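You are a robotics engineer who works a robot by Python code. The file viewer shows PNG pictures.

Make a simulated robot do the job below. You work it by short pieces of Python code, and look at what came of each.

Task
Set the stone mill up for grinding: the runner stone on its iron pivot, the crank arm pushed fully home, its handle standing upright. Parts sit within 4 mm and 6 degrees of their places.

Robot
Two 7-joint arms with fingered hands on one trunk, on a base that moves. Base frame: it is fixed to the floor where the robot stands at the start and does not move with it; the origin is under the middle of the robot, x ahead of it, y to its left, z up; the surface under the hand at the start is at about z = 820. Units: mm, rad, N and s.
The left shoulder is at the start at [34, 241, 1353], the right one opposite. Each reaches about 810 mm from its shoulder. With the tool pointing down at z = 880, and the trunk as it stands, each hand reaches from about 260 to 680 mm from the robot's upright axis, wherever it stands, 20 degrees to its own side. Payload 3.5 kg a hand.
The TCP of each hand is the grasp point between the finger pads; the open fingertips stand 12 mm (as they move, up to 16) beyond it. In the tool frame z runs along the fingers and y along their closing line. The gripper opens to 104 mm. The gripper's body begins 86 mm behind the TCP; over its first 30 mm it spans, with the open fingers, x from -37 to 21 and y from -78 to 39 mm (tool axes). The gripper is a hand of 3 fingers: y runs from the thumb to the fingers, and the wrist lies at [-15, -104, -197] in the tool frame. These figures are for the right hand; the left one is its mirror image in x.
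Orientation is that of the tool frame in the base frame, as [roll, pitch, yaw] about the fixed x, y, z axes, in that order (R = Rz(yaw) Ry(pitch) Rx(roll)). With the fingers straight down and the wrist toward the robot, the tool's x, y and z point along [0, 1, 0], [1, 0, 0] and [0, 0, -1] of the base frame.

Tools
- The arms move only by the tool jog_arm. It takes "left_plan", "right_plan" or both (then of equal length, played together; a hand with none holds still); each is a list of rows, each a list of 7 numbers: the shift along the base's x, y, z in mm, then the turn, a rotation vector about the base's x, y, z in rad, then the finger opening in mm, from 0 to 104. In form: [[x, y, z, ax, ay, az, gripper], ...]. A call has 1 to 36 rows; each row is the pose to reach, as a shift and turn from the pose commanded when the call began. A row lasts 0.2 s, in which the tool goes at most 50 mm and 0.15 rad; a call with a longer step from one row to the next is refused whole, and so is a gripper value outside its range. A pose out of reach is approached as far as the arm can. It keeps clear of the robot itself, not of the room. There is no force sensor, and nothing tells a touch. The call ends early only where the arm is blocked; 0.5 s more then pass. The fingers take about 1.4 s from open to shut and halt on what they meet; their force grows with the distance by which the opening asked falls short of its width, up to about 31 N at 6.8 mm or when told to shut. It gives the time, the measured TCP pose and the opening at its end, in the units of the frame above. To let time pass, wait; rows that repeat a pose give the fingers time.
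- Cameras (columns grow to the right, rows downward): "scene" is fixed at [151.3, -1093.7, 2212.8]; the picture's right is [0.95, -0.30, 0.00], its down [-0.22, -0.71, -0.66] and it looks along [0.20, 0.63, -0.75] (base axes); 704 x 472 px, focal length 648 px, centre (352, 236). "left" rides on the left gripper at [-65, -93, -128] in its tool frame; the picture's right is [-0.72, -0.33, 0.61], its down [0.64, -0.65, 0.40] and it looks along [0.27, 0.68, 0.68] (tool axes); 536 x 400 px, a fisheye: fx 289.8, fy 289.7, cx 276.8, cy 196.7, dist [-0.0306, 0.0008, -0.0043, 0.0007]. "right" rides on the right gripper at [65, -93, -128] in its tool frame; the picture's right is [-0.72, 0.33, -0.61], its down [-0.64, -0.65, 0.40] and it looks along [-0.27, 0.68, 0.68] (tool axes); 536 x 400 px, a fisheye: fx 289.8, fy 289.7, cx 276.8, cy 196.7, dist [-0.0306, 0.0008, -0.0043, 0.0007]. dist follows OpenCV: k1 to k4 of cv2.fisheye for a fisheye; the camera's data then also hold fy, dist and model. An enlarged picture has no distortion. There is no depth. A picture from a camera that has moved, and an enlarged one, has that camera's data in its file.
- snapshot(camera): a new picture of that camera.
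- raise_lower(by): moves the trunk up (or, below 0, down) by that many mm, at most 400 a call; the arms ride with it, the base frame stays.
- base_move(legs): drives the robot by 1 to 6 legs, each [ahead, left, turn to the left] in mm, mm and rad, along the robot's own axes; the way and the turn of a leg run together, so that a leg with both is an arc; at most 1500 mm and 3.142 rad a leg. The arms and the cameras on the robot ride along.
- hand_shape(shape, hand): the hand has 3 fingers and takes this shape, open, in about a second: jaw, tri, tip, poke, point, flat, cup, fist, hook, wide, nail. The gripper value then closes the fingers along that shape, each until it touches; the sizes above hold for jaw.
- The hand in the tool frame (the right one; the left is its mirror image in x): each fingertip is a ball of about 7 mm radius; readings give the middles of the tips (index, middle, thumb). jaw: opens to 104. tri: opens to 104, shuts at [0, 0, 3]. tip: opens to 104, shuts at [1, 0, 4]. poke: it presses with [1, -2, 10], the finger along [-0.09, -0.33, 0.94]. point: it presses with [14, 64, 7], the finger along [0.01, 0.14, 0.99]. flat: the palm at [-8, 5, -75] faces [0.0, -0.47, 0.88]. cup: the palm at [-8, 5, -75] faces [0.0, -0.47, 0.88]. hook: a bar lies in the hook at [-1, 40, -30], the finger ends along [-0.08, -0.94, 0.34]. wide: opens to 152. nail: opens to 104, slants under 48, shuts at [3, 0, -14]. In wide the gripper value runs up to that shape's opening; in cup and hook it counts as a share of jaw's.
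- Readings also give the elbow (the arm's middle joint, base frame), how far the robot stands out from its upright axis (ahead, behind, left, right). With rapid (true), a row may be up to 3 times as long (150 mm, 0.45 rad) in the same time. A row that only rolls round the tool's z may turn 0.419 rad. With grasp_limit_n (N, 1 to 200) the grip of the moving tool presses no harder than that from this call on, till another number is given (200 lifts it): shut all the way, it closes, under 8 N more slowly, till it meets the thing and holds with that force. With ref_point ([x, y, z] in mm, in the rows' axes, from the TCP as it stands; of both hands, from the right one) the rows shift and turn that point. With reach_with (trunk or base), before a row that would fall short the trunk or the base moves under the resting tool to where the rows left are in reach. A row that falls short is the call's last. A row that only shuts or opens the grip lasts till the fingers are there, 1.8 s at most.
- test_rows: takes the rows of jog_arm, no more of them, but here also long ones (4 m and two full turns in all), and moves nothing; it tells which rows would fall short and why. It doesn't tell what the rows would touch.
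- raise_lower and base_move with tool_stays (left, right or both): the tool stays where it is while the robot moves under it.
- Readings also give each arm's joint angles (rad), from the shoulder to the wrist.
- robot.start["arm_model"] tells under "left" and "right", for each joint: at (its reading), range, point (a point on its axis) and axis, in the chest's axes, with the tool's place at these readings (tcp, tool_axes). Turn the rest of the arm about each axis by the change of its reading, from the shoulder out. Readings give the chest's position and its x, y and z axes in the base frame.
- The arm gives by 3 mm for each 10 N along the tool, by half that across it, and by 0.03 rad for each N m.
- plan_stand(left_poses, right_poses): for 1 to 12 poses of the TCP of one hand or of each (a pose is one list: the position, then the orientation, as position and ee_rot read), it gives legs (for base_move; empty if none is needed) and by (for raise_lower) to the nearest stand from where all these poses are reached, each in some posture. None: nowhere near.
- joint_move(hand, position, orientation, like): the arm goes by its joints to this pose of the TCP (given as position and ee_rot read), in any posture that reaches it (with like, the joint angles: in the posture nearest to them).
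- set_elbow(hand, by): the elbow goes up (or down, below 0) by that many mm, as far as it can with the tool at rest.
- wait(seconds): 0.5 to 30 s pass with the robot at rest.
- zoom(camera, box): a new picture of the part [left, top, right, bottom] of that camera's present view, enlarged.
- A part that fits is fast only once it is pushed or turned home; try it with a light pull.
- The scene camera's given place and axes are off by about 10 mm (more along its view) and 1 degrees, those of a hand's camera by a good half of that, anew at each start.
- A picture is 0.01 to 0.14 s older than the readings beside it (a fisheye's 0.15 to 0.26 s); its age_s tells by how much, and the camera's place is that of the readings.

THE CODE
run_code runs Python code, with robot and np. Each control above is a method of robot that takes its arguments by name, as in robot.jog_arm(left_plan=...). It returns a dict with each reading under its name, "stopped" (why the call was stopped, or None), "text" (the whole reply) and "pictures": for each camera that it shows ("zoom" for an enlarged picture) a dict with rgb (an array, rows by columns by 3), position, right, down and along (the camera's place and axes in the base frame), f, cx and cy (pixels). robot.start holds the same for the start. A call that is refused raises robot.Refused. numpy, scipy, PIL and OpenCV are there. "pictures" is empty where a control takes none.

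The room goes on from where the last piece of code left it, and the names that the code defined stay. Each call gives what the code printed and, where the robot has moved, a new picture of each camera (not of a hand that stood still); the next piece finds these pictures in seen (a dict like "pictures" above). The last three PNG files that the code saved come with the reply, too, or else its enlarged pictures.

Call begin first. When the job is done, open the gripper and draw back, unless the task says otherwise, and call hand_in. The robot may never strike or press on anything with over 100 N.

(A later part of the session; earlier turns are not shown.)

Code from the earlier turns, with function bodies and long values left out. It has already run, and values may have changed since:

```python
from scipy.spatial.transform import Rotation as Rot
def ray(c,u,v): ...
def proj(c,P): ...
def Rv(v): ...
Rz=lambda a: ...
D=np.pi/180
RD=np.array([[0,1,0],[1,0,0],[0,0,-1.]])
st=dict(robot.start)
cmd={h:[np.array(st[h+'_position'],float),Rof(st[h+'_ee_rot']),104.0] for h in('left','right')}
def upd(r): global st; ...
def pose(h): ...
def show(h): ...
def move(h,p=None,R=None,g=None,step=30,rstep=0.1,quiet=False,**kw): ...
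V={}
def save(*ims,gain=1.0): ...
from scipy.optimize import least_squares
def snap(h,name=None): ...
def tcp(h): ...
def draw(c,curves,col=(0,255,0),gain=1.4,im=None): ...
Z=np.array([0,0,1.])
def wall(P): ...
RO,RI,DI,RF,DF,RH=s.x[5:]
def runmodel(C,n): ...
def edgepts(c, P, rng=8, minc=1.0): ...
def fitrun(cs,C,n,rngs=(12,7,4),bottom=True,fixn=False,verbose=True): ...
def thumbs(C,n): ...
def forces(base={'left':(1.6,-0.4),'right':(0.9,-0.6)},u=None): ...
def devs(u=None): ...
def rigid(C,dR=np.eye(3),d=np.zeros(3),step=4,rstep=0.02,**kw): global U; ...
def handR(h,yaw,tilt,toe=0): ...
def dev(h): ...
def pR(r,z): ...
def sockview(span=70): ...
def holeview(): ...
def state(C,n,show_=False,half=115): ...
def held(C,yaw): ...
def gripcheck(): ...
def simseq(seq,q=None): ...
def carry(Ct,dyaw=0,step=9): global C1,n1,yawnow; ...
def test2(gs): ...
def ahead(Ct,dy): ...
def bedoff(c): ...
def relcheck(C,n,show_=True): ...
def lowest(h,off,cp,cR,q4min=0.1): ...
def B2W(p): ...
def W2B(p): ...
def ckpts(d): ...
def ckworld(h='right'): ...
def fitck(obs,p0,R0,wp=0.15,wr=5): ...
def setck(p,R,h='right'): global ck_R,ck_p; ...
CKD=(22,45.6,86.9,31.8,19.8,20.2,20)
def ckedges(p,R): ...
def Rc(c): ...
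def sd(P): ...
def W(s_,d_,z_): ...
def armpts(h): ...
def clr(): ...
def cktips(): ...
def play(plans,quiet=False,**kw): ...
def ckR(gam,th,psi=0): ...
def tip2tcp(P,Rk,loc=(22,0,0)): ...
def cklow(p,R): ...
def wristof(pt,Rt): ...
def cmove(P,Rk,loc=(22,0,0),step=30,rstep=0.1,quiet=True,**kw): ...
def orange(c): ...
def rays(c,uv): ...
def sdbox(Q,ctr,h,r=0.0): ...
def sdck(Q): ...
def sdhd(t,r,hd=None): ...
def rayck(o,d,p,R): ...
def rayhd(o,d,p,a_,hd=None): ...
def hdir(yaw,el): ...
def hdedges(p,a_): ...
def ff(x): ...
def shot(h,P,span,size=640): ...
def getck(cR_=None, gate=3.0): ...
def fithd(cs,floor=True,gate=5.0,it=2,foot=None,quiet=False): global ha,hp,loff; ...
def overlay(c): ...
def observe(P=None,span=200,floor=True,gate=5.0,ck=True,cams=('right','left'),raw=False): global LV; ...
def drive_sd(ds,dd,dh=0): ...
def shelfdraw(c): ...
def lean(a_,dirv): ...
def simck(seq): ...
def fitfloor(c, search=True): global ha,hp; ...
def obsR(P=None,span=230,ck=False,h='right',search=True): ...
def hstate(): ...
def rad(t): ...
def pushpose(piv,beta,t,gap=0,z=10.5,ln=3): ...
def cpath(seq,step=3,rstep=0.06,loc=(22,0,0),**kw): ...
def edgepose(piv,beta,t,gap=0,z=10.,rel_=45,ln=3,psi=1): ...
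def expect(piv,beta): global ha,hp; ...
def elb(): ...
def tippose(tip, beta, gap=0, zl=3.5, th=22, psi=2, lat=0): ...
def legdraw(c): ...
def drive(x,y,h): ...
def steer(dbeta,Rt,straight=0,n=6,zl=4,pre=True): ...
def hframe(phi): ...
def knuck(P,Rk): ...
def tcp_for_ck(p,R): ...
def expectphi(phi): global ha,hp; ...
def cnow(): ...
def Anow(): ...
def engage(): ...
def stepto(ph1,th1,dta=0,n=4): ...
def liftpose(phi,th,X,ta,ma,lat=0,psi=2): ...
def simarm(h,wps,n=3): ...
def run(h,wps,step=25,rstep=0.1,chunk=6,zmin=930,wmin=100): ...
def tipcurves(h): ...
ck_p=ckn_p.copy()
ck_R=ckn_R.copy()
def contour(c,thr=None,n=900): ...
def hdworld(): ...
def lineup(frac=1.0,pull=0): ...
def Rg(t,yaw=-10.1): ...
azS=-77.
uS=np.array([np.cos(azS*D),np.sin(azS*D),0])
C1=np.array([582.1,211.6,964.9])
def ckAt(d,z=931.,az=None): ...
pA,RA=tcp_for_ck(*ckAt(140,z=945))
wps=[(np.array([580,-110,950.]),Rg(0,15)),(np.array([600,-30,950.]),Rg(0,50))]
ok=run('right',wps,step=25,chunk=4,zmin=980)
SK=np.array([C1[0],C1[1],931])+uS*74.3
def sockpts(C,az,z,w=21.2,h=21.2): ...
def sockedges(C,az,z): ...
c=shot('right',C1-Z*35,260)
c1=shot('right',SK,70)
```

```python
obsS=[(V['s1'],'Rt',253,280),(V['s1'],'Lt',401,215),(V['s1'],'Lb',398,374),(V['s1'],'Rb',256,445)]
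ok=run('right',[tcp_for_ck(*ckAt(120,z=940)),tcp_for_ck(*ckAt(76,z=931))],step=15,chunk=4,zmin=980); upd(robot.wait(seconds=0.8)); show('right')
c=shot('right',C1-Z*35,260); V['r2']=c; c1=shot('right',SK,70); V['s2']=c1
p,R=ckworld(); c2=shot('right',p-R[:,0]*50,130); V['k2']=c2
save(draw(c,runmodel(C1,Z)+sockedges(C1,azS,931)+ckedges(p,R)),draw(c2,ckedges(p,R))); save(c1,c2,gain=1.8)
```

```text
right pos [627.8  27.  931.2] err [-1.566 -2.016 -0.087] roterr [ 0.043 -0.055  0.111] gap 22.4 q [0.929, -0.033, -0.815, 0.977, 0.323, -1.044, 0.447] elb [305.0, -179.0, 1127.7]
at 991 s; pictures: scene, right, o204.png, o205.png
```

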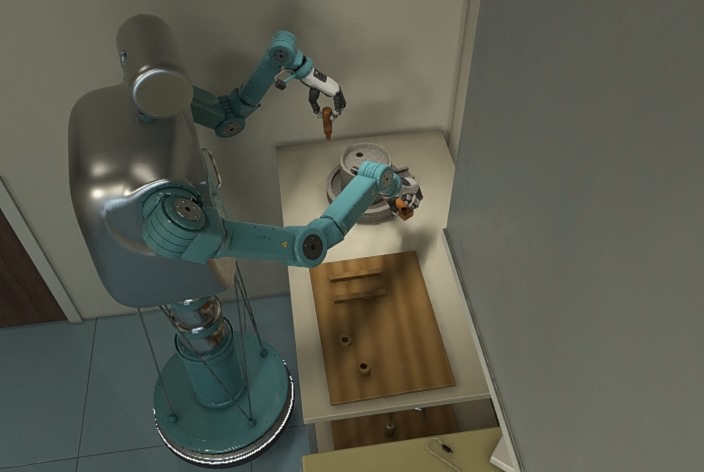

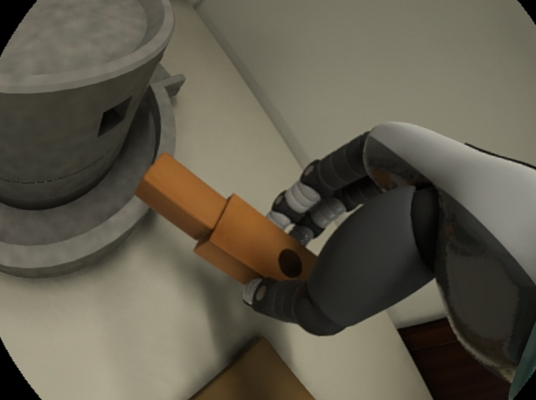

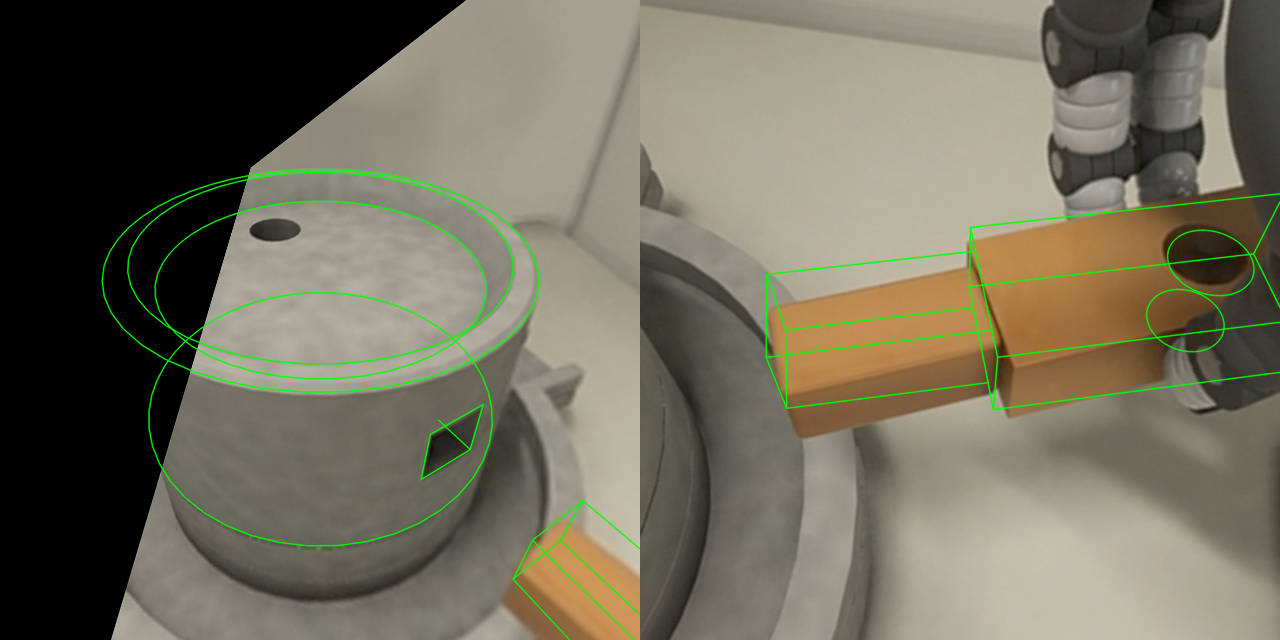

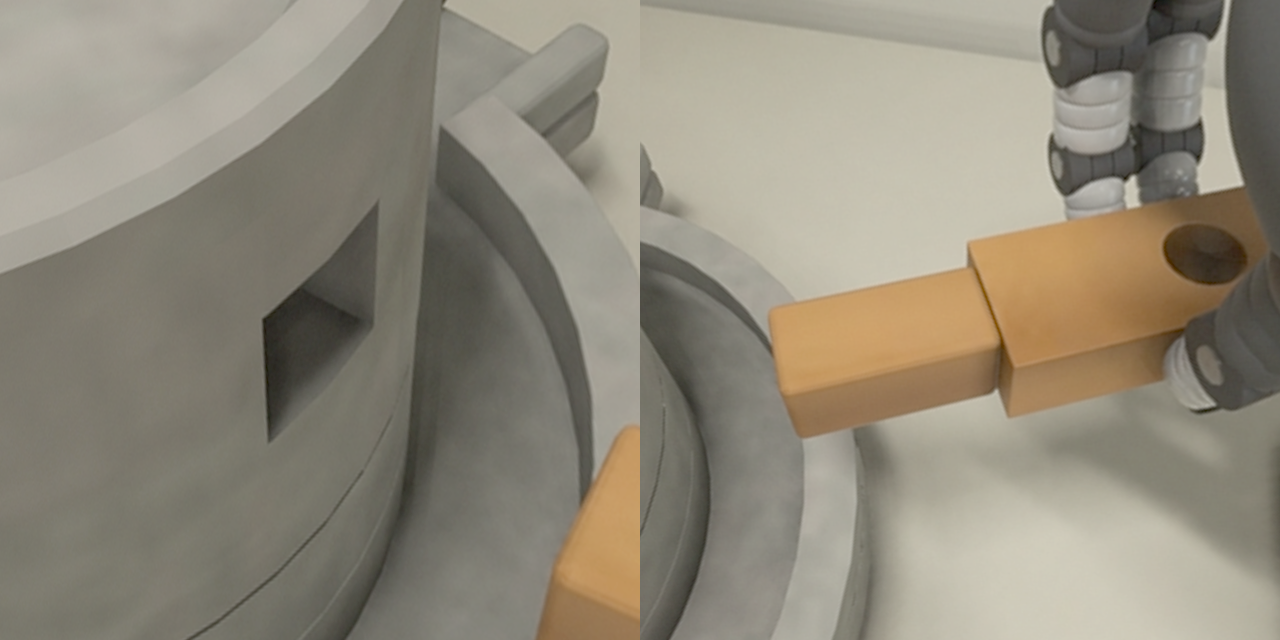

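```python
k2=V['k2']
obs=[(k2,'sLt',327,241),(k2,'sRt',375,367),(k2,'sRb',369,418),(k2,'ht',564,254),(k2,'tLt',127,307),(k2,'tRb',162,440)]
p1,R1=fitck(obs,p,R,wp=0.05,wr=1)
def seg(a,b,n=14): return np.array([np.array(a,float)+(np.array(b,float)-np.array(a,float))*t for t in np.linspace(0,1,n)])
def cksegs(hole=True,tenon=True,xin=-86):
    e,s,t,w,T,tw,tt=CKD; k=0.55
    S=[seg((-s+2,w/2,T/2),(5,w/2,T/2),20),seg((-s+2,-w/2,T/2),(-22,-w/2,T/2)),seg((-s+2,-w/2,-T/2),(-22,-w/2,-T/2)),
       seg((-s,w/2-.8,T/2),(-s,tw/2+.5,T/2),5),seg((-s,-w/2+.8,T/2),(-s,-tw/2-.5,T/2),5),seg((-s,-w/2,T/2-2),(-s,-w/2,-T/2+2),8)]
    if hole: S.append(np.array([[8.4*np.cos(a),8.4*np.sin(a),T/2] for a in np.linspace(0,2*np.pi,30)]))
    if tenon and xin<-s-8: S+=[seg((max(-t+4,xin),tw/2-k,tt/2-k),(-s-4,tw/2-k,tt/2-k),16),seg((max(-t+4,xin),-tw/2+k,-tt/2+k),(-s-4,-tw/2+k,-tt/2+k),16)]
    return S
def edgefit(c,S,p,R,rngs=(9,5,3),wp=0.02,wr=0.5,quiet=False):
    o=np.array(c['position'])
    for rng in rngs:
        ob=[]
        for P in S:
            tn=np.gradient(P,axis=0); tn/=np.linalg.norm(tn,axis=1)[:,None]
            for q,t_,uv in zip(P,tn,edgepts(c,p+P@R.T,rng)):
                if uv is not None: ob.append((q,t_,ray(c,*uv)[1]))
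        Q,Tn,Dr=[np.array(v) for v in zip(*ob)]; c0=Q.mean(0)
        def f(x):
            R2=Rv(x[3:])@R; W_=p+R@c0+x[:3]+(Q-c0)@R2.T; w=np.cross(Tn@R2.T,Dr); w/=np.linalg.norm(w,axis=1)[:,None]
            return np.r_[((W_-o)*w).sum(1),x[:3]*wp,x[3:]*wr]
        s=least_squares(f,np.zeros(6),loss='cauchy',f_scale=0.03*rng,x_scale=[1,1,1,.02,.02,.02])
        R2=Rv(s.x[3:])@R; p=p+R@c0+s.x[:3]-R2@c0; R=R2
    if not quiet: print('edgefit N',len(Q),'med',np.median(np.abs(s.fun[:-6])).round(3))
    return p,R
def ckrep(p,R,tag=''):
    print(tag,'hole',p.round(1),'tip',(p-R[:,0]*86.9).round(1),'az',round(np.degrees(np.arctan2(R[1,0],R[0,0])),1),'tipdown',round(np.degrees(np.arcsin(R[2,0])),1),'roll',round(np.degrees(np.arcsin(R[2,1])),1))
p2,R2=edgefit(k2,cksegs(),p1,R1); ckrep(p,R,'old');ckrep(p1,R1,'picks');ckrep(p2,R2,'edges')
upd(robot.wait(seconds=3)); k3=shot('right',p-R[:,0]*40,130)
p3,R3=edgefit(k3,cksegs(),p2,R2); ckrep(p3,R3,'3 s later'); print(st['right_fingertips'])
save(draw(k2,ckedges(p2,R2)),draw(k3,ckedges(p3,R3)))
```

```text
fit shift [ 3.9  0.2 -2.2] rot [0.3 0.3 7.1] res 0.4
edgefit N 128 med 0.028
old hole [625.8  20.1 929.5] tip [606.  104.7 929.7] az -76.8 tipdown -0.1 roll 0.1
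picks hole [629.8  20.3 927.4] tip [599.6 101.8 928.1] az -69.7 tipdown -0.5 roll -0.2
edges hole [629.6  20.3 927.6] tip [599.8 102.  928. ] az -70.0 tipdown -0.2 roll -0.5
edgefit N 91 med 0.09
3 s later hole [624.5  24.  931.1] tip [592.1 103.2 945.9] az -67.7 tipdown -9.8 roll -4.5
[[6.9, 18.8, 3.8], [-12.5, 17.9, 3.6], [1.8, -21.2, 3.1]]
at 994 s; pictures: scene, o206.png
```

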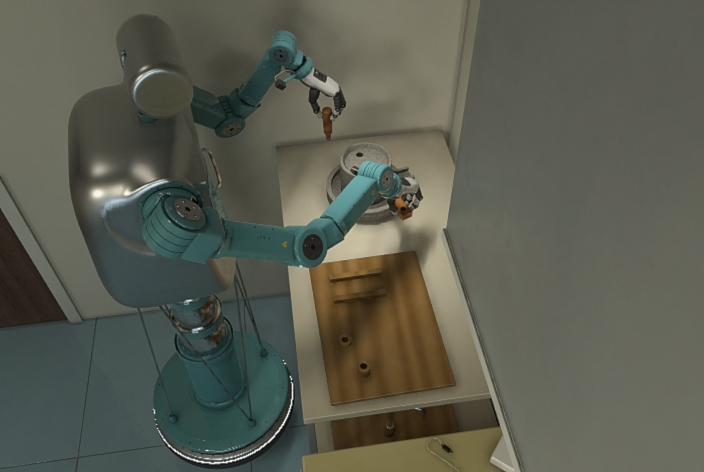

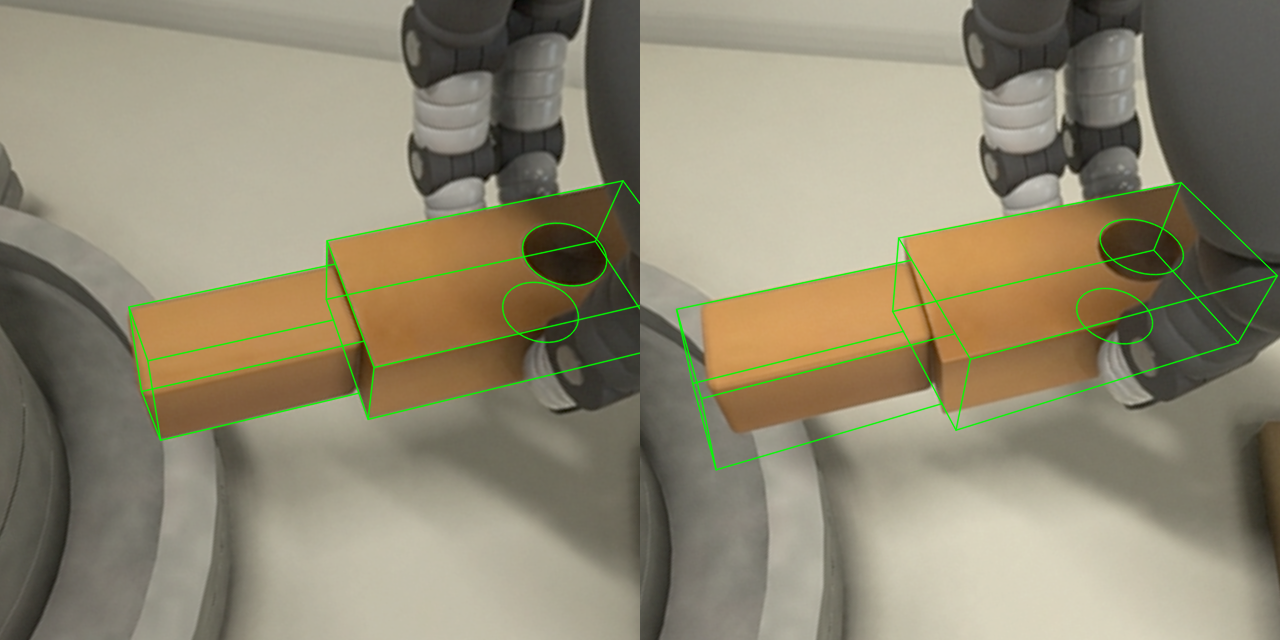

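```python
def ckfit(p=None,R=None,S=None,store=True,tag=''):
    if p is None: p,R=ckworld()
    c=shot('right',p-R[:,0]*42,130); S=S or cksegs()
    p,R=edgefit(c,S,p,R,rngs=(14,9),wp=0.25,wr=25,quiet=True)
    p,R=edgefit(c,S,p,R,rngs=(6,4,3),wp=0.05,wr=3)
    if store: setck(p,R)
    ckrep(p,R,tag); print('   in hand',ck_p.round(1),(Rot.from_matrix(ck_R@np.diag([-1,1,-1])).as_rotvec()/D).round(1),'gap',st['right_finger_gap'],st['right_fingertips'])
    return c,p,R
print(k2['position'],k3['position'])
dp=k3['position']-k2['position']
ca,pa,Ra=ckfit(p2+dp,R2)
upd(robot.wait(seconds=5))
cb,pb,Rb=ckfit()
save(draw(ca,ckedges(pa,Ra)),draw(cb,ckedges(pb,Rb)))
```

```text
[ 529.116   61.609 1050.838] [ 529.116   61.61  1050.838]
edgefit N 126 med 0.079
 hole [627.7  22.2 927.7] tip [607.6 106.8 927.8] az -76.6 tipdown -0.0 roll 0.3
   in hand [-5.6 -3.   2. ] [ 0.3 -1.1  3.4] gap 21.8 [[6.9, 18.8, 3.8], [-12.5, 17.9, 3.6], [1.8, -21.2, 3.1]]
edgefit N 128 med 0.079
 hole [628.1  22.2 927.6] tip [603.6 105.6 928.2] az -73.6 tipdown -0.4 roll 0.2
   in hand [-5.7 -2.7  2.1] [ 0.5 -0.7  0.4] gap 21.9 [[8.3, 18.4, 4.1], [-10.8, 18.8, 4.2], [1.3, -21.5, 2.6]]
at 999 s; pictures: scene, o207.png
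```

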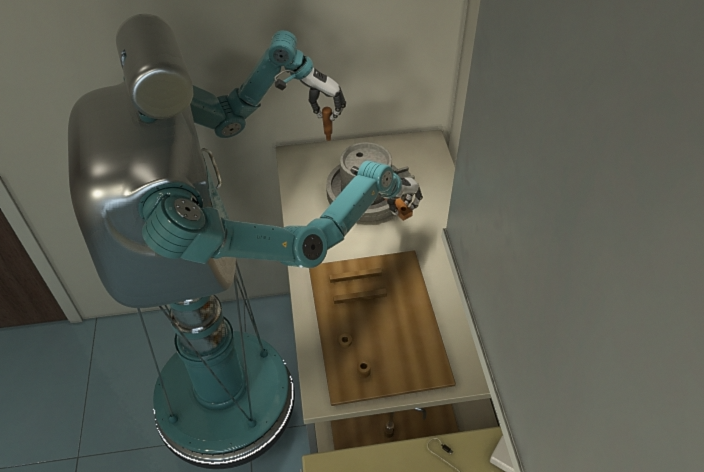

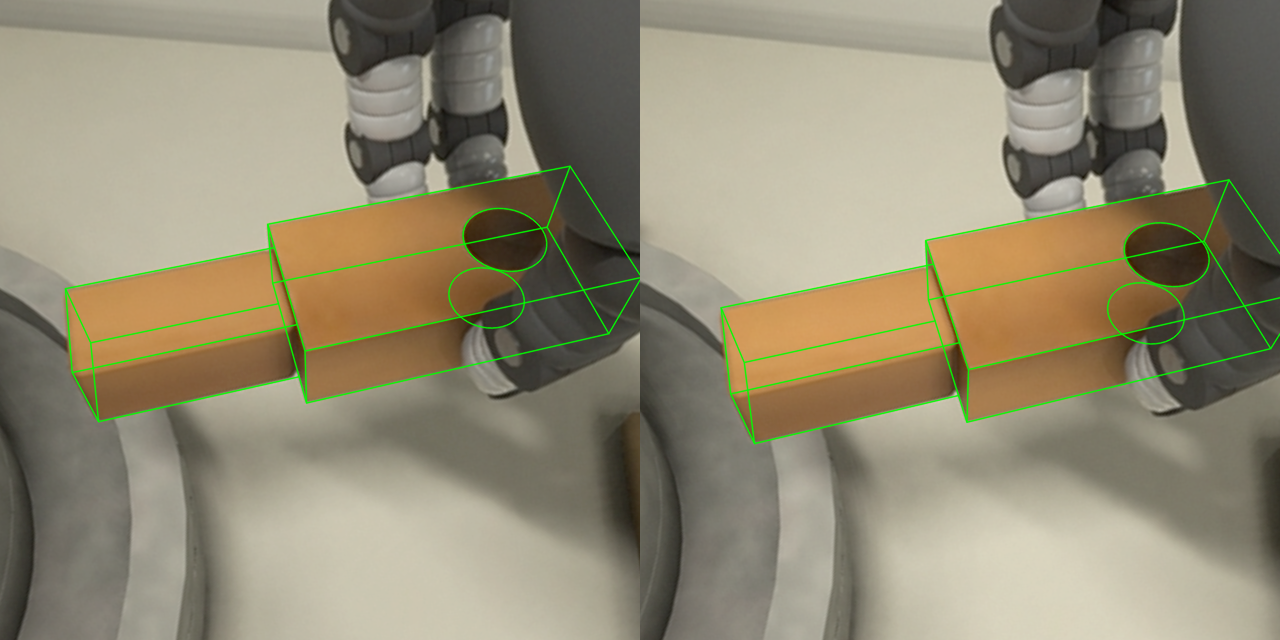

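```python
def tipuv():
    c=snap('right'); im=c['rgb'].astype(float); m=((im[...,0]-im[...,2])/(im.sum(2)+1)>0.25)&(im[...,0]>40)
    m[:,190:]=0; m[:120]=0; m[230:]=0; m[:,:120]=0
    v,u=np.nonzero(m); return np.array([u.mean(),v.mean()]).round(1)
for i in range(12):
    upd(robot.wait(seconds=0.5)); print(st['time'],tipuv(),st['right_finger_gap'],st['right_fingertips'])
```

```text
999.3 [169.5 181.3] 22.8 [[1.4, 18.8, 3.4], [-11.8, 18.0, 3.1], [1.3, -21.5, 2.6]]
999.8 [173.2 176.8] 22.1 [[4.0, 19.2, 3.3], [-11.8, 18.0, 3.1], [1.3, -21.5, 2.6]]
1000.3 [173.2 176.9] 22.1 [[4.0, 19.2, 3.3], [-11.8, 18.0, 3.1], [1.3, -21.5, 2.6]]
1000.8 [173.  177.4] 22.1 [[4.0, 19.2, 3.3], [-11.8, 18.0, 3.1], [1.3, -21.5, 2.6]]
1001.3 [172.5 179.4] 22.1 [[4.0, 19.2, 3.3], [-12.1, 18.7, 4.7], [-1.1, -20.9, 2.6]]
1001.8 [171.6 182.4] 22.1 [[4.0, 19.2, 3.3], [-12.1, 18.7, 4.7], [-1.1, -20.9, 2.6]]
1002.3 [171.6 182.4] 22.1 [[4.0, 19.2, 3.3], [-12.1, 18.7, 4.7], [-1.1, -20.9, 2.6]]
1002.8 [171.6 182.5] 22.1 [[4.0, 19.2, 3.3], [-12.1, 18.7, 4.7], [-1.1, -20.9, 2.6]]
1003.4 [171.6 182.4] 22.1 [[4.0, 19.2, 3.3], [-12.1, 18.7, 4.7], [-1.1, -20.9, 2.6]]
1003.9 [171.6 182.5] 22.1 [[4.0, 19.2, 3.3], [-12.1, 18.7, 4.7], [-1.1, -20.9, 2.6]]
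1004.4 [171.6 182.5] 22.1 [[4.0, 19.2, 3.3], [-12.1, 18.7, 4.7], [-1.1, -20.9, 2.6]]
1004.9 [171.6 182.5] 22.1 [[4.0, 19.2, 3.3], [-12.1, 18.7, 4.7], [-1.1, -20.9, 2.6]]
at 1005 s; pictures: scene
```

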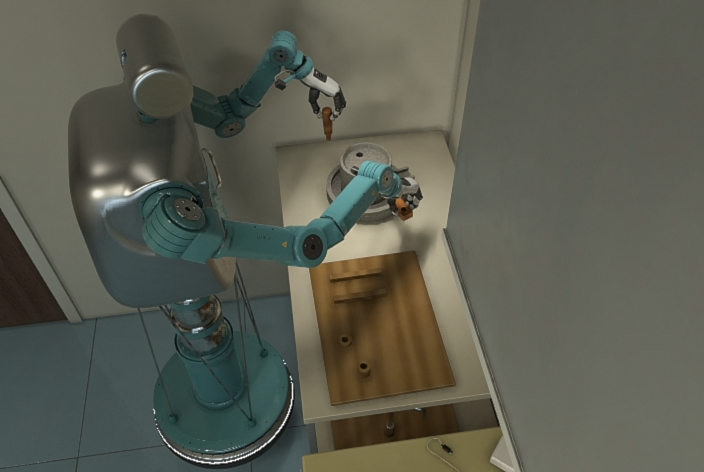

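```python
move('right',g=0,quiet=True,grasp_limit_n=16)
for i in range(12):
    upd(robot.wait(seconds=1.0)); print(st['time'],tipuv(),st['right_finger_gap'],st['right_fingertips'])
cb,pb,Rb=ckfit(); save(draw(cb,ckedges(pb,Rb)))
```

```text
1006.5 [168.3 189.4] 24.5 [[6.0, 19.2, 5.0], [-10.6, 20.5, 3.9], [-1.7, -22.1, 2.7]]
1007.5 [170.1 183.7] 25.9 [[6.2, 19.6, 3.9], [-10.6, 20.5, 3.9], [0.5, -21.9, 3.2]]
1008.5 [170.1 183.6] 25.9 [[6.2, 19.6, 3.9], [-10.6, 20.5, 3.9], [0.5, -21.9, 3.2]]
1009.5 [170.1 183.4] 25.7 [[6.2, 19.6, 3.9], [-10.6, 20.5, 3.9], [0.5, -21.9, 3.2]]
1010.5 [169.9 183. ] 25.7 [[6.2, 19.6, 3.9], [-11.3, 19.6, 3.8], [1.1, -21.8, 2.6]]
1011.5 [169.8 183.1] 25.7 [[6.2, 19.6, 3.9], [-11.3, 19.6, 3.8], [1.1, -21.8, 2.6]]
1012.5 [169.9 183.1] 25.7 [[6.2, 19.6, 3.9], [-11.3, 19.6, 3.8], [1.1, -21.8, 2.6]]
1013.5 [169.8 183. ] 25.7 [[6.2, 19.6, 3.9], [-11.3, 19.6, 3.8], [1.1, -21.8, 2.6]]
1014.5 [169.9 183.1] 25.7 [[6.2, 19.6, 3.9], [-11.3, 19.6, 3.8], [1.1, -21.8, 2.6]]
1015.5 [169.9 183.1] 25.7 [[6.2, 19.6, 3.9], [-11.3, 19.6, 3.8], [1.1, -21.8, 2.6]]
1016.5 [169.9 183.1] 25.7 [[6.2, 19.6, 3.9], [-11.3, 19.6, 3.8], [1.1, -21.8, 2.6]]
1017.5 [169.9 183. ] 25.7 [[6.2, 19.6, 3.9], [-11.3, 19.6, 3.8], [1.1, -21.8, 2.6]]
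edgefit N 128 med 0.051
 hole [628.2  20.9 927.8] tip [606.4 105.  925.6] az -75.5 tipdown 1.5 roll -0.1
   in hand [-7.  -3.   1.9] [ 0.8 -2.6  2.3] gap 25.7 [[6.2, 19.6, 3.9], [-11.3, 19.6, 3.8], [1.1, -21.8, 2.6]]
at 1017 s; pictures: scene, right, o208.png
```

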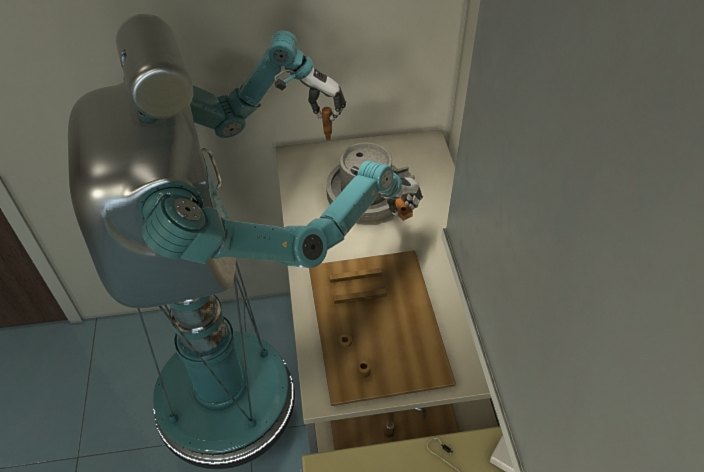

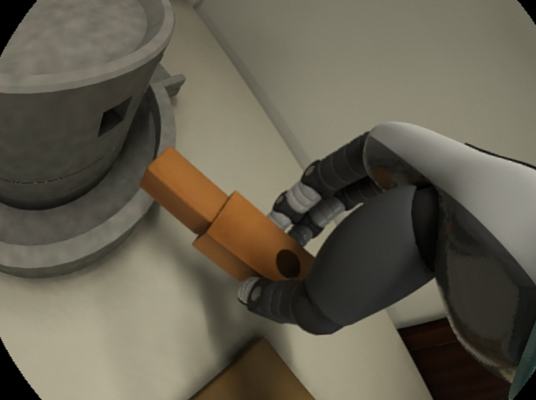

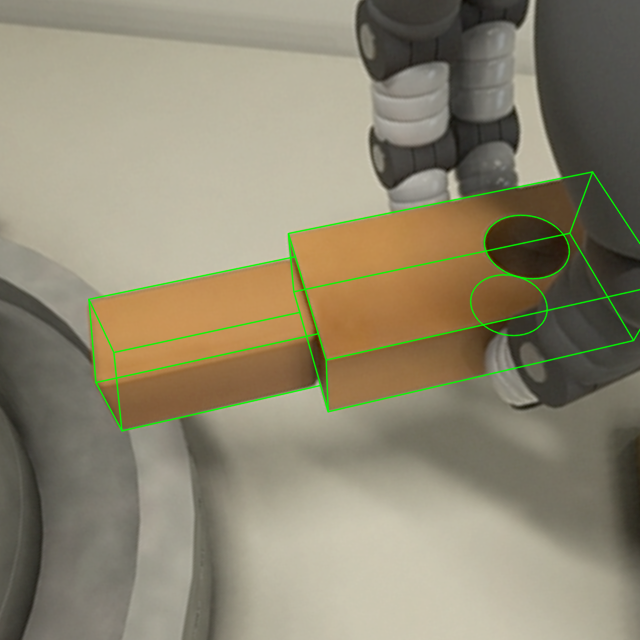

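```python
obsS+=[(V['s2'],'Rt',262,318),(V['s2'],'Lt',378,200),(V['s2'],'Lb',373,325),(V['s2'],'Rb',268,443)]
def ff(x):
    P=sockpts(x[:2],x[2],x[3],x[4],x[5]); o=[]
    for c,k,u,v in obsS: o+=list((proj(c,P[k])[0]-[u,v])*np.linalg.norm(P[k]-c['position'])/c['f'])
    return np.r_[o,(x[:2]-C1[:2])*0.3]
s=least_squares(ff,[*C1[:2],-77,931,21.2,21.2]); print(s.x.round(2),s.fun.round(2))
for k in ('r1','r2'): fitrun([V[k]],C1,Z,fixn=True)
fitrun([V['r1'],V['r2']],C1,Z)
print(RO,RI,DI,RF,DF,RH)
def arc(r,z,a0,a1,n=24): return np.array([[r*np.cos(a),r*np.sin(a),z] for a in np.linspace(a0*D,a1*D,n)])
ZS=-33.9
def rnsegs(mouth=True):
    h=10.6; r0=np.sqrt(75**2-h*h)
    S=[arc(75,0,-60,35,40),arc(RI,-DI,-60,35,30)]
    if mouth: S+=[arc(75,ZS+h,-7,7,10),arc(75,ZS-h,-7,7,10),seg((r0,h,ZS-h+2),(r0,h,ZS+h-2),10),seg((r0,-h,ZS-h+2),(r0,-h,ZS+h-2),10)]
    return S
rnP,rnR=C1.copy(),Rz(-76*D)
def rnfit(mouth=True,tag=''):
    global rnP,rnR
    c=shot('right',rnP+rnR@np.array([74,-5,-22]),110); S=rnsegs(mouth); w=np.array([300,300,1.])
    p,R=edgefit(c,S,rnP,rnR,rngs=(14,9),wp=0.2,wr=w*np.array([1,1,10]),quiet=True)
    p,R=edgefit(c,S,p,R,rngs=(6,4,3),wp=0.05,wr=w)
    rnP=p; az=np.arctan2(R[1,0],R[0,0]); rnR=Rz(az)
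    print(tag,'runner',p.round(1),'az',round(az/D,2),'mouth',(p+rnR@np.array([74.3,0,ZS])).round(1))
    return c
c=rnfit(); save(draw(c,[rnP+P@rnR.T for P in rnsegs()]))
```

```text
[582.78 212.31 -76.43 928.78  21.37  21.18] [-0.14  0.11 -0.17 -0.04 -0.21  0.05 -0.16  0.04  0.26  0.12  0.09 -0.2   0.06 -0.07  0.22 -0.05  0.2   0.21]
runner [582.595 210.548 963.685] [0. 0. 1.] tilt 0.0 N 268 med 0.14
runner [581.38  210.266 965.514] [0. 0. 1.] tilt 0.0 N 184 med 0.15
runner [582.847 211.647 963.48 ] [-0.006 -0.003  1.   ] tilt 0.36 N 456 med 0.26
74.78541668907877 66.50381074121354 -1.660185836782663 60.03776928543855 9.833678110278157 71.879458229974
edgefit N 96 med 0.006
 runner [583.3 212.5 963.1] az -77.19 mouth [599.8 140.  929.2]
at 1017 s; pictures: o209.png
```

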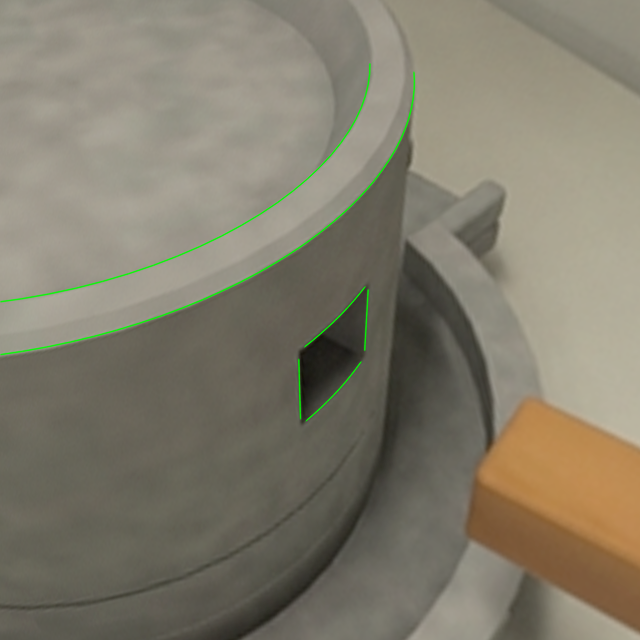

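```python
MO=np.array([600.0,140.05,929.0]); azS=-76.7
def ckgoal(d,dy=0,dz=0):
    u=np.array([np.cos(azS*D),np.sin(azS*D),0]); R=ckR(azS+180,90,0)
    return MO+u*(45.6+d)+R[:,1]*dy+Z*dz,R
def ckto(d,dy=0,dz=0,step=5,rot=True,**kw):
    # correct the command by the measured error of the crank
    p,R=ckworld(); pg,Rg_=ckgoal(d,dy,dz); dR=Rg_@R.T if rot else np.eye(3)
    tipn=p-R[:,0]*86.9; tipg=pg-Rg_[:,0]*86.9; pt,_=tcp('right')
    pn=cmd['right'][0]+(tipg+dR@(pt-tipn))-pt
    r=move('right',pn,dR@cmd['right'][1],step=step,rstep=0.03,quiet=True,**kw); upd(robot.wait(seconds=0.8)); return r
def relrep():
    p,R=ckworld(); tip=p-R[:,0]*86.9; m=rnP+rnR@np.array([74.3,0,ZS]); L=rnR.T@(tip-m); Rr=rnR.T@R
    print('tip in socket frame (out,side,up)',L.round(1),'yaw',round(np.degrees(np.arctan2(Rr[1,0],Rr[0,0])),1),'tipdown',round(np.degrees(np.arcsin(Rr[2,0])),1),'roll',round(np.degrees(np.arcsin(Rr[2,1])),1))
    return L
ckto(60); cb,pb,Rb=ckfit(); ckto(48.5)
cb,pb,Rb=ckfit(); c=rnfit(); relrep()
c1=shot('right',MO+uS*5,60)
save(draw(cb,ckedges(pb,Rb)),draw(c,[rnP+P@rnR.T for P in rnsegs()])); save(c1,gain=1.8)
```

```text
edgefit N 127 med 0.069
 hole [623.6  38.3 929.5] tip [603.8 123.  929.4] az -76.8 tipdown 0.1 roll -0.2
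   in hand [-7.  -3.   1.9] [ 0.8 -2.7  2.4] gap 25.7 [[6.2, 19.6, 3.9], [-11.3, 19.6, 3.8], [1.1, -21.8, 2.6]]
edgefit N 128 med 0.09
 hole [622.4  47.8 928.3] tip [602.4 132.4 928.7] az -76.7 tipdown -0.3 roll -0.1
   in hand [-6.8 -3.2  1.6] [ 1.1 -2.4  2.1] gap 25.7 [[6.2, 19.6, 3.9], [-11.3, 19.6, 3.8], [1.1, -21.8, 2.6]]
edgefit N 97 med 0.005
 runner [583.4 213.  962.4] az -77.27 mouth [599.8 140.5 928.5]
tip in socket frame (out,side,up) [8.5 0.8 0.3] yaw 0.6 tipdown -0.3 roll -0.1
at 1021 s; pictures: scene, right, o210.png, o211.png
```

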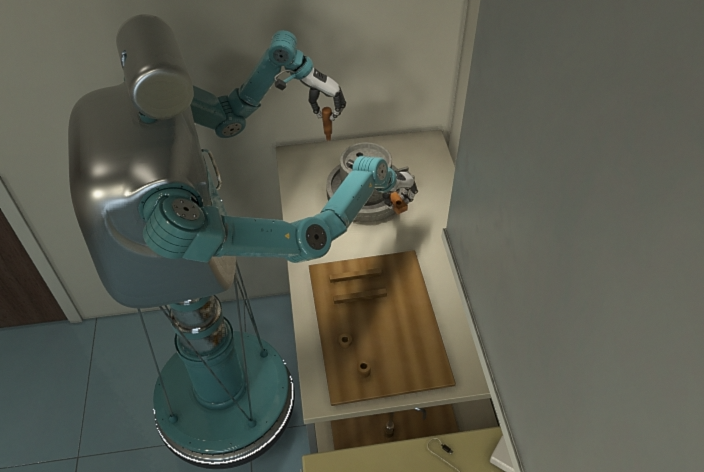

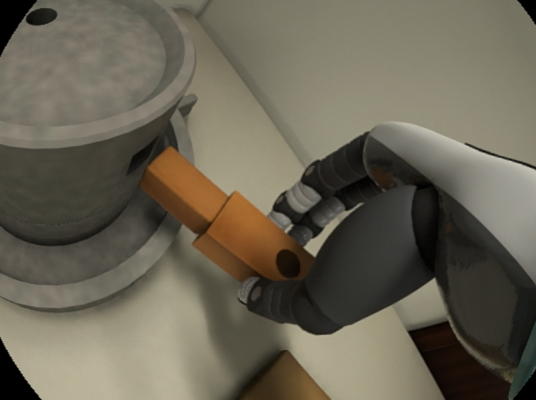

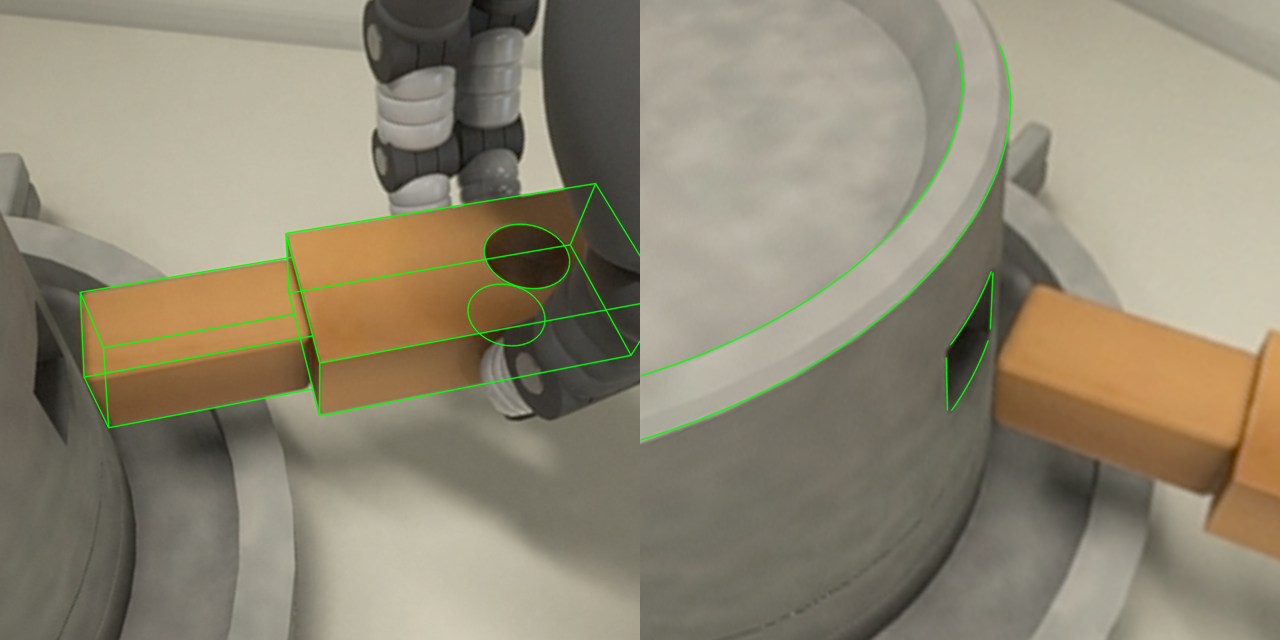

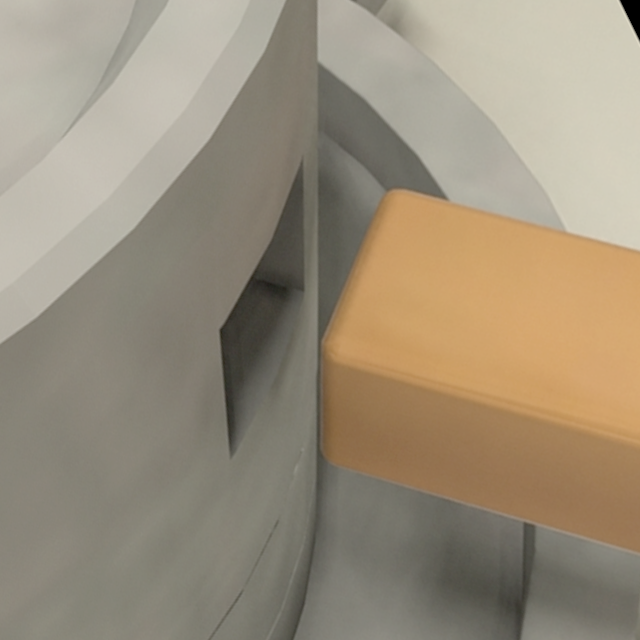

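```python
uS=np.array([np.cos(-77*D),np.sin(-77*D),0]); tS=np.cross(Z,uS)
def feed(dd,dy=0,dz=0,step=2,**kw):
    r=move('right',cmd['right'][0]-uS*dd+tS*dy+Z*dz,step=step,quiet=True,**kw); upd(robot.wait(seconds=0.8)); return r
feed(5.5,-0.7,-0.1)
cb,pb,Rb=ckfit(); c=rnfit(mouth=False); relrep(); c1=shot('right',MO+uS*5,60)
feed(6)
cb,pb,Rb=ckfit(S=cksegs(xin=-74)); c=rnfit(mouth=False); relrep(); c2=shot('right',MO+uS*5,60); show('right')
save(c1,c2,gain=1.8)
```

```text
edgefit N 128 med 0.05
 hole [619.8  52.6 929.1] tip [600.  137.3 929.2] az -76.8 tipdown -0.1 roll 0.1
   in hand [-6.9 -3.1  1.8] [ 0.9 -2.5  2.3] gap 25.7 [[6.2, 19.6, 3.9], [-11.3, 19.6, 3.8], [1.1, -21.8, 2.6]]
edgefit N 56 med 0.066
 runner [582.7 211.9 963.2] az -79.63 mouth [596.  138.8 929.3]
tip in socket frame (out,side,up) [ 2.3  3.6 -0.1] yaw 2.8 tipdown -0.1 roll 0.1
edgefit N 128 med 0.067
 hole [621.3  53.6 930.5] tip [601.3 138.2 930. ] az -76.7 tipdown 0.3 roll 0.6
   in hand [-8.4 -3.1  1.9] [ 0.5 -2.6  1.8] gap 25.7 [[4.5, 18.5, 4.2], [-11.3, 19.6, 3.8], [-0.9, -22.2, 3.3]]
edgefit N 55 med 0.076
 runner [583.6 212.1 964.5] az -82.91 mouth [592.8 138.4 930.6]
tip in socket frame (out,side,up) [ 1.3  8.4 -0.6] yaw 6.2 tipdown 0.3 roll 0.6
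right pos [621.8  62.5 932.7] err [ 1.344 -3.956  0.713] roterr [-0.374 -0.138 -0.45 ] gap 25.7 q [1.072, -0.023, -1.161, 0.93, 0.496, -0.974, 0.719] elb [322.8, -180.9, 1156.1]
at 1025 s; pictures: scene, right, o212.png
```

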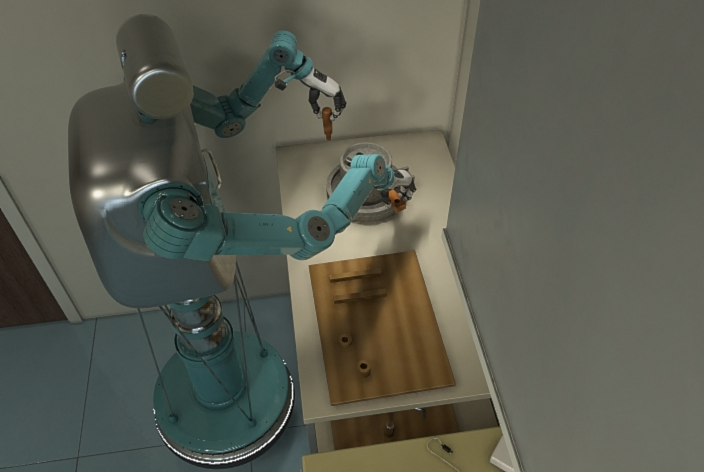

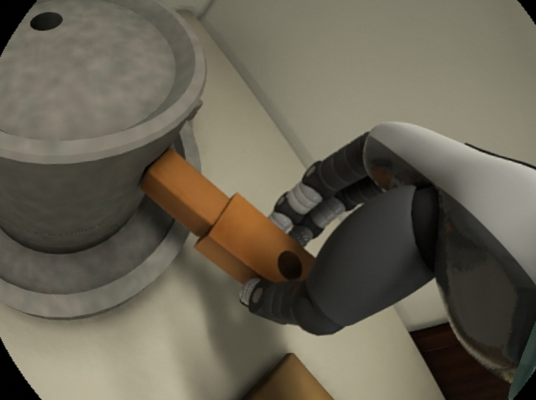

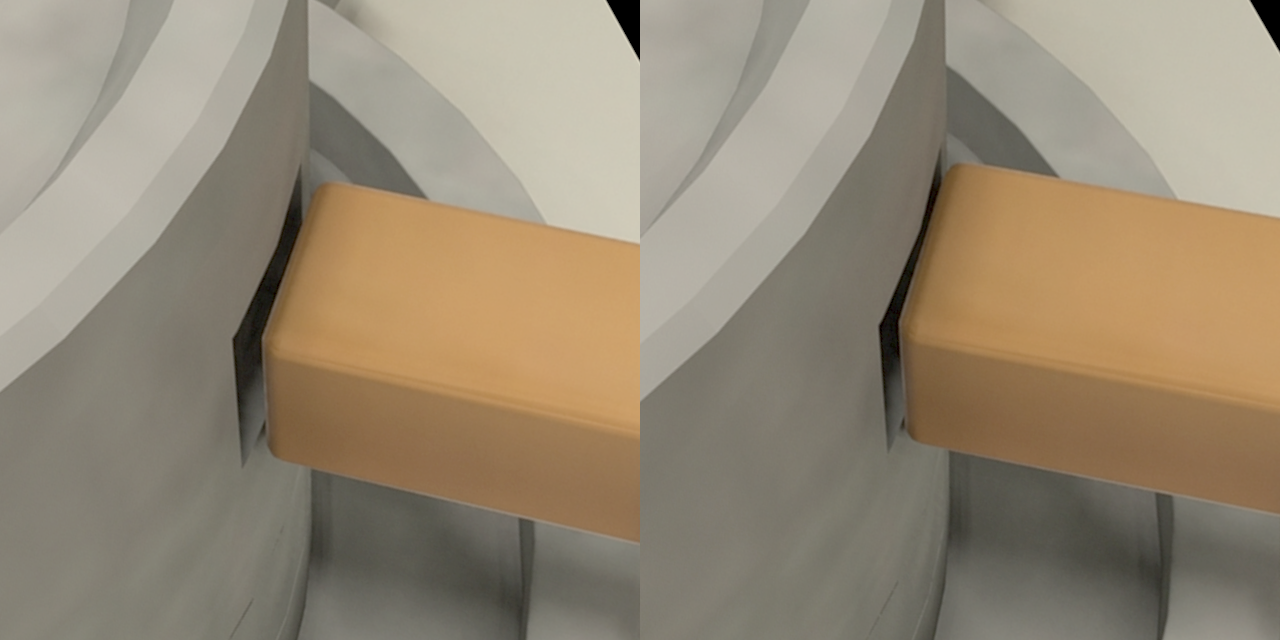

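```python
rnR=Rz(-77*D)
def rnfit(mouth=True,tag=''):
    global rnP,rnR
    c=shot('right',rnP+rnR@np.array([74,-5,-22]),110); S=rnsegs(mouth); w=np.array([300,300,1. if mouth else 3000])
    p,R=edgefit(c,S,rnP,rnR,rngs=(14,9),wp=0.2,wr=w*np.array([1,1,10]),quiet=True)
    p,R=edgefit(c,S,p,R,rngs=(6,4,3),wp=0.05,wr=w,quiet=True)
    rnP=p; az=np.arctan2(R[1,0],R[0,0]); rnR=Rz(az)
    print(tag,'runner',p.round(1),'az',round(az/D,2),'mouth',(p+rnR@np.array([74.3,0,ZS])).round(1))
    return c
feed(-7); feed(0,-1.1,1.4)
cb,pb,Rb=ckfit(); c=rnfit(mouth=False); relrep(); c1=shot('right',MO+uS*5,60); print(cmd['right'][0])
feed(6)
cb,pb,Rb=ckfit(S=cksegs(xin=-74)); c=rnfit(mouth=False); relrep(); c2=shot('right',MO+uS*5,60); show('right')
save(c1,c2,gain=1.8)
```

```text
edgefit N 128 med 0.042
 hole [619.7  52.1 929.5] tip [600.6 136.9 930.4] az -77.3 tipdown -0.6 roll 0.4
   in hand [-7.3 -3.3  2. ] [ 0.5 -2.1  2.6] gap 25.7 [[5.8, 19.5, 3.9], [-11.3, 19.6, 3.8], [-0.2, -22.1, 2.2]]
 runner [583.4 212.7 962.1] az -77.0 mouth [600.1 140.3 928.2]
tip in socket frame (out,side,up) [ 3.4 -0.3  2.2] yaw -0.3 tipdown -0.6 roll 0.4
[620.959  59.388 933.387]
edgefit N 128 med 0.07
 hole [618.3  58.  931.4] tip [598.8 142.7 932.3] az -77.0 tipdown -0.6 roll 0.5
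   in hand [-7.3 -3.3  2.1] [ 0.5 -2.1  2.4] gap 25.7 [[5.8, 19.5, 3.9], [-11.3, 19.6, 3.8], [-0.2, -22.1, 2.2]]
 runner [583.6 212.5 964.6] az -77.0 mouth [600.3 140.1 930.7]
tip in socket frame (out,side,up) [-2.9 -1.   1.6] yaw 0.0 tipdown -0.6 roll 0.5
right pos [619.   65.7 933.6] err [-0.609  0.466  0.213] roterr [ 0.083 -0.072 -0.166] gap 25.7 q [1.066, -0.019, -1.155, 0.946, 0.494, -0.979, 0.721] elb [322.2, -176.4, 1153.3]
at 1030 s; pictures: scene, o213.png
```

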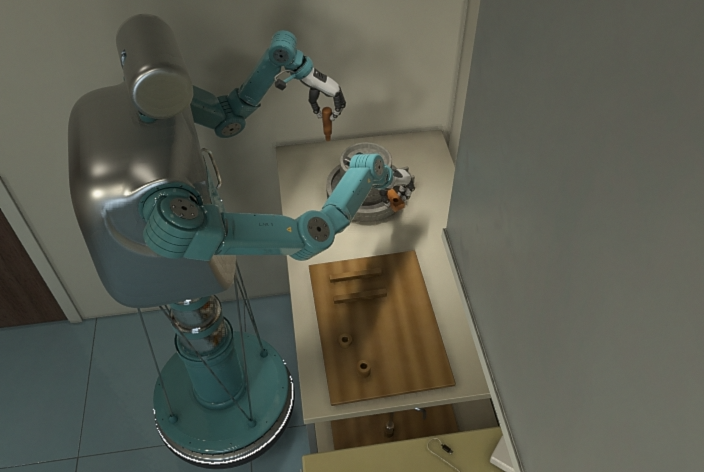

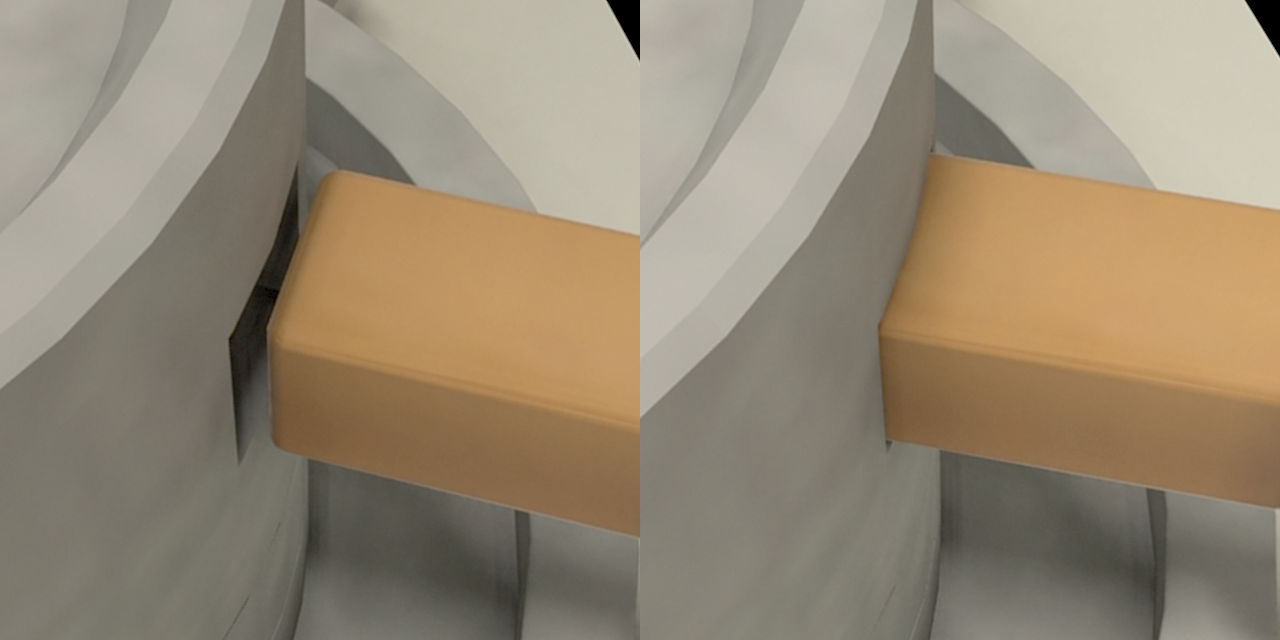

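```python
def lag():
    e=(tcp('right')[0]+pose('right')[0])/2-cmd['right'][0]; return np.array([e@uS,e@tS,e[2]]).round(1)
dep=2.9
for i in range(4):
    r=feed(8,step=3); dep+=8
    cb,pb,Rb=ckfit(S=cksegs(xin=-86.9+dep+12)); rnfit(mouth=False); L=relrep(); print('lag',lag())
    if r['stopped'] or lag()[0]>3.5: break
c2=shot('right',MO+uS*15,90); show('right')
save(draw(cb,ckedges(pb,Rb)),draw(c2,[],gain=1.8))
```

```text
edgefit N 128 med 0.007
 hole [614.8  65.8 930. ] tip [594.8 150.3 932.4] az -76.7 tipdown -1.6 roll -0.2
   in hand [-6.9 -3.8  1.5] [ 1.2 -1.1  2.1] gap 25.7 [[5.8, 19.5, 3.9], [-11.3, 19.6, 3.8], [-0.2, -22.1, 2.2]]
 runner [583.  212.6 962.8] az -77.0 mouth [599.7 140.2 928.9]
tip in socket frame (out,side,up) [-11.   -2.5   3.5] yaw 0.3 tipdown -1.6 roll -0.2
lag [-0.6 -1.6 -1.3]
edgefit N 128 med 0.076
 hole [613.6  72.8 931.3] tip [594.4 157.6 932.3] az -77.2 tipdown -0.7 roll 0.6
   in hand [-7.4 -3.2  2.2] [ 0.4 -1.9  2.7] gap 25.7 [[5.8, 19.5, 3.9], [-11.3, 19.6, 3.8], [-0.2, -22.1, 2.2]]
 runner [582.5 212.  964.4] az -77.0 mouth [599.2 139.6 930.5]
tip in socket frame (out,side,up) [-18.6  -0.7   1.7] yaw -0.2 tipdown -0.7 roll 0.6
lag [ 0.2 -1.7  0.5]
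edgefit N 96 med 0.01
 hole [613.   80.6 929.4] tip [592.8 165.2 930.4] az -76.6 tipdown -0.6 roll 0.3
   in hand [-7.3 -3.2  2.1] [ 0.7 -2.   2.2] gap 25.7 [[5.8, 19.5, 3.9], [-11.3, 19.6, 3.8], [-0.2, -22.1, 2.2]]
 runner [583.1 212.1 962.4] az -77.0 mouth [599.9 139.7 928.5]
tip in socket frame (out,side,up) [-26.4  -1.1   1.9] yaw 0.4 tipdown -0.6 roll 0.4
lag [ 0.2 -0.5 -0. ]
edgefit N 96 med 0.01
 hole [611.   89.1 930.7] tip [590.3 173.5 932.5] az -76.2 tipdown -1.2 roll -0.0
   in hand [-7.4 -3.1  2. ] [ 1.  -1.5  1.7] gap 25.6 [[5.8, 19.5, 3.9], [-11.3, 19.6, 3.8], [-0.2, -22.1, 2.2]]
 runner [583.  213.  963.9] az -77.0 mouth [599.7 140.6 930. ]
tip in socket frame (out,side,up) [-34.2  -1.7   2.5] yaw 0.8 tipdown -1.2 roll -0.0
lag [ 0.2 -0.3 -0.4]
right pos [612.3  95.3 932.9] err [-0.111 -1.114 -0.487] roterr [ 0.043 -0.142 -0.111] gap 25.6 q [1.21, -0.07, -1.47, 0.874, 0.679, -0.897, 0.913] elb [336.4, -164.8, 1185.2]
at 1037 s; pictures: scene, right, o214.png
```

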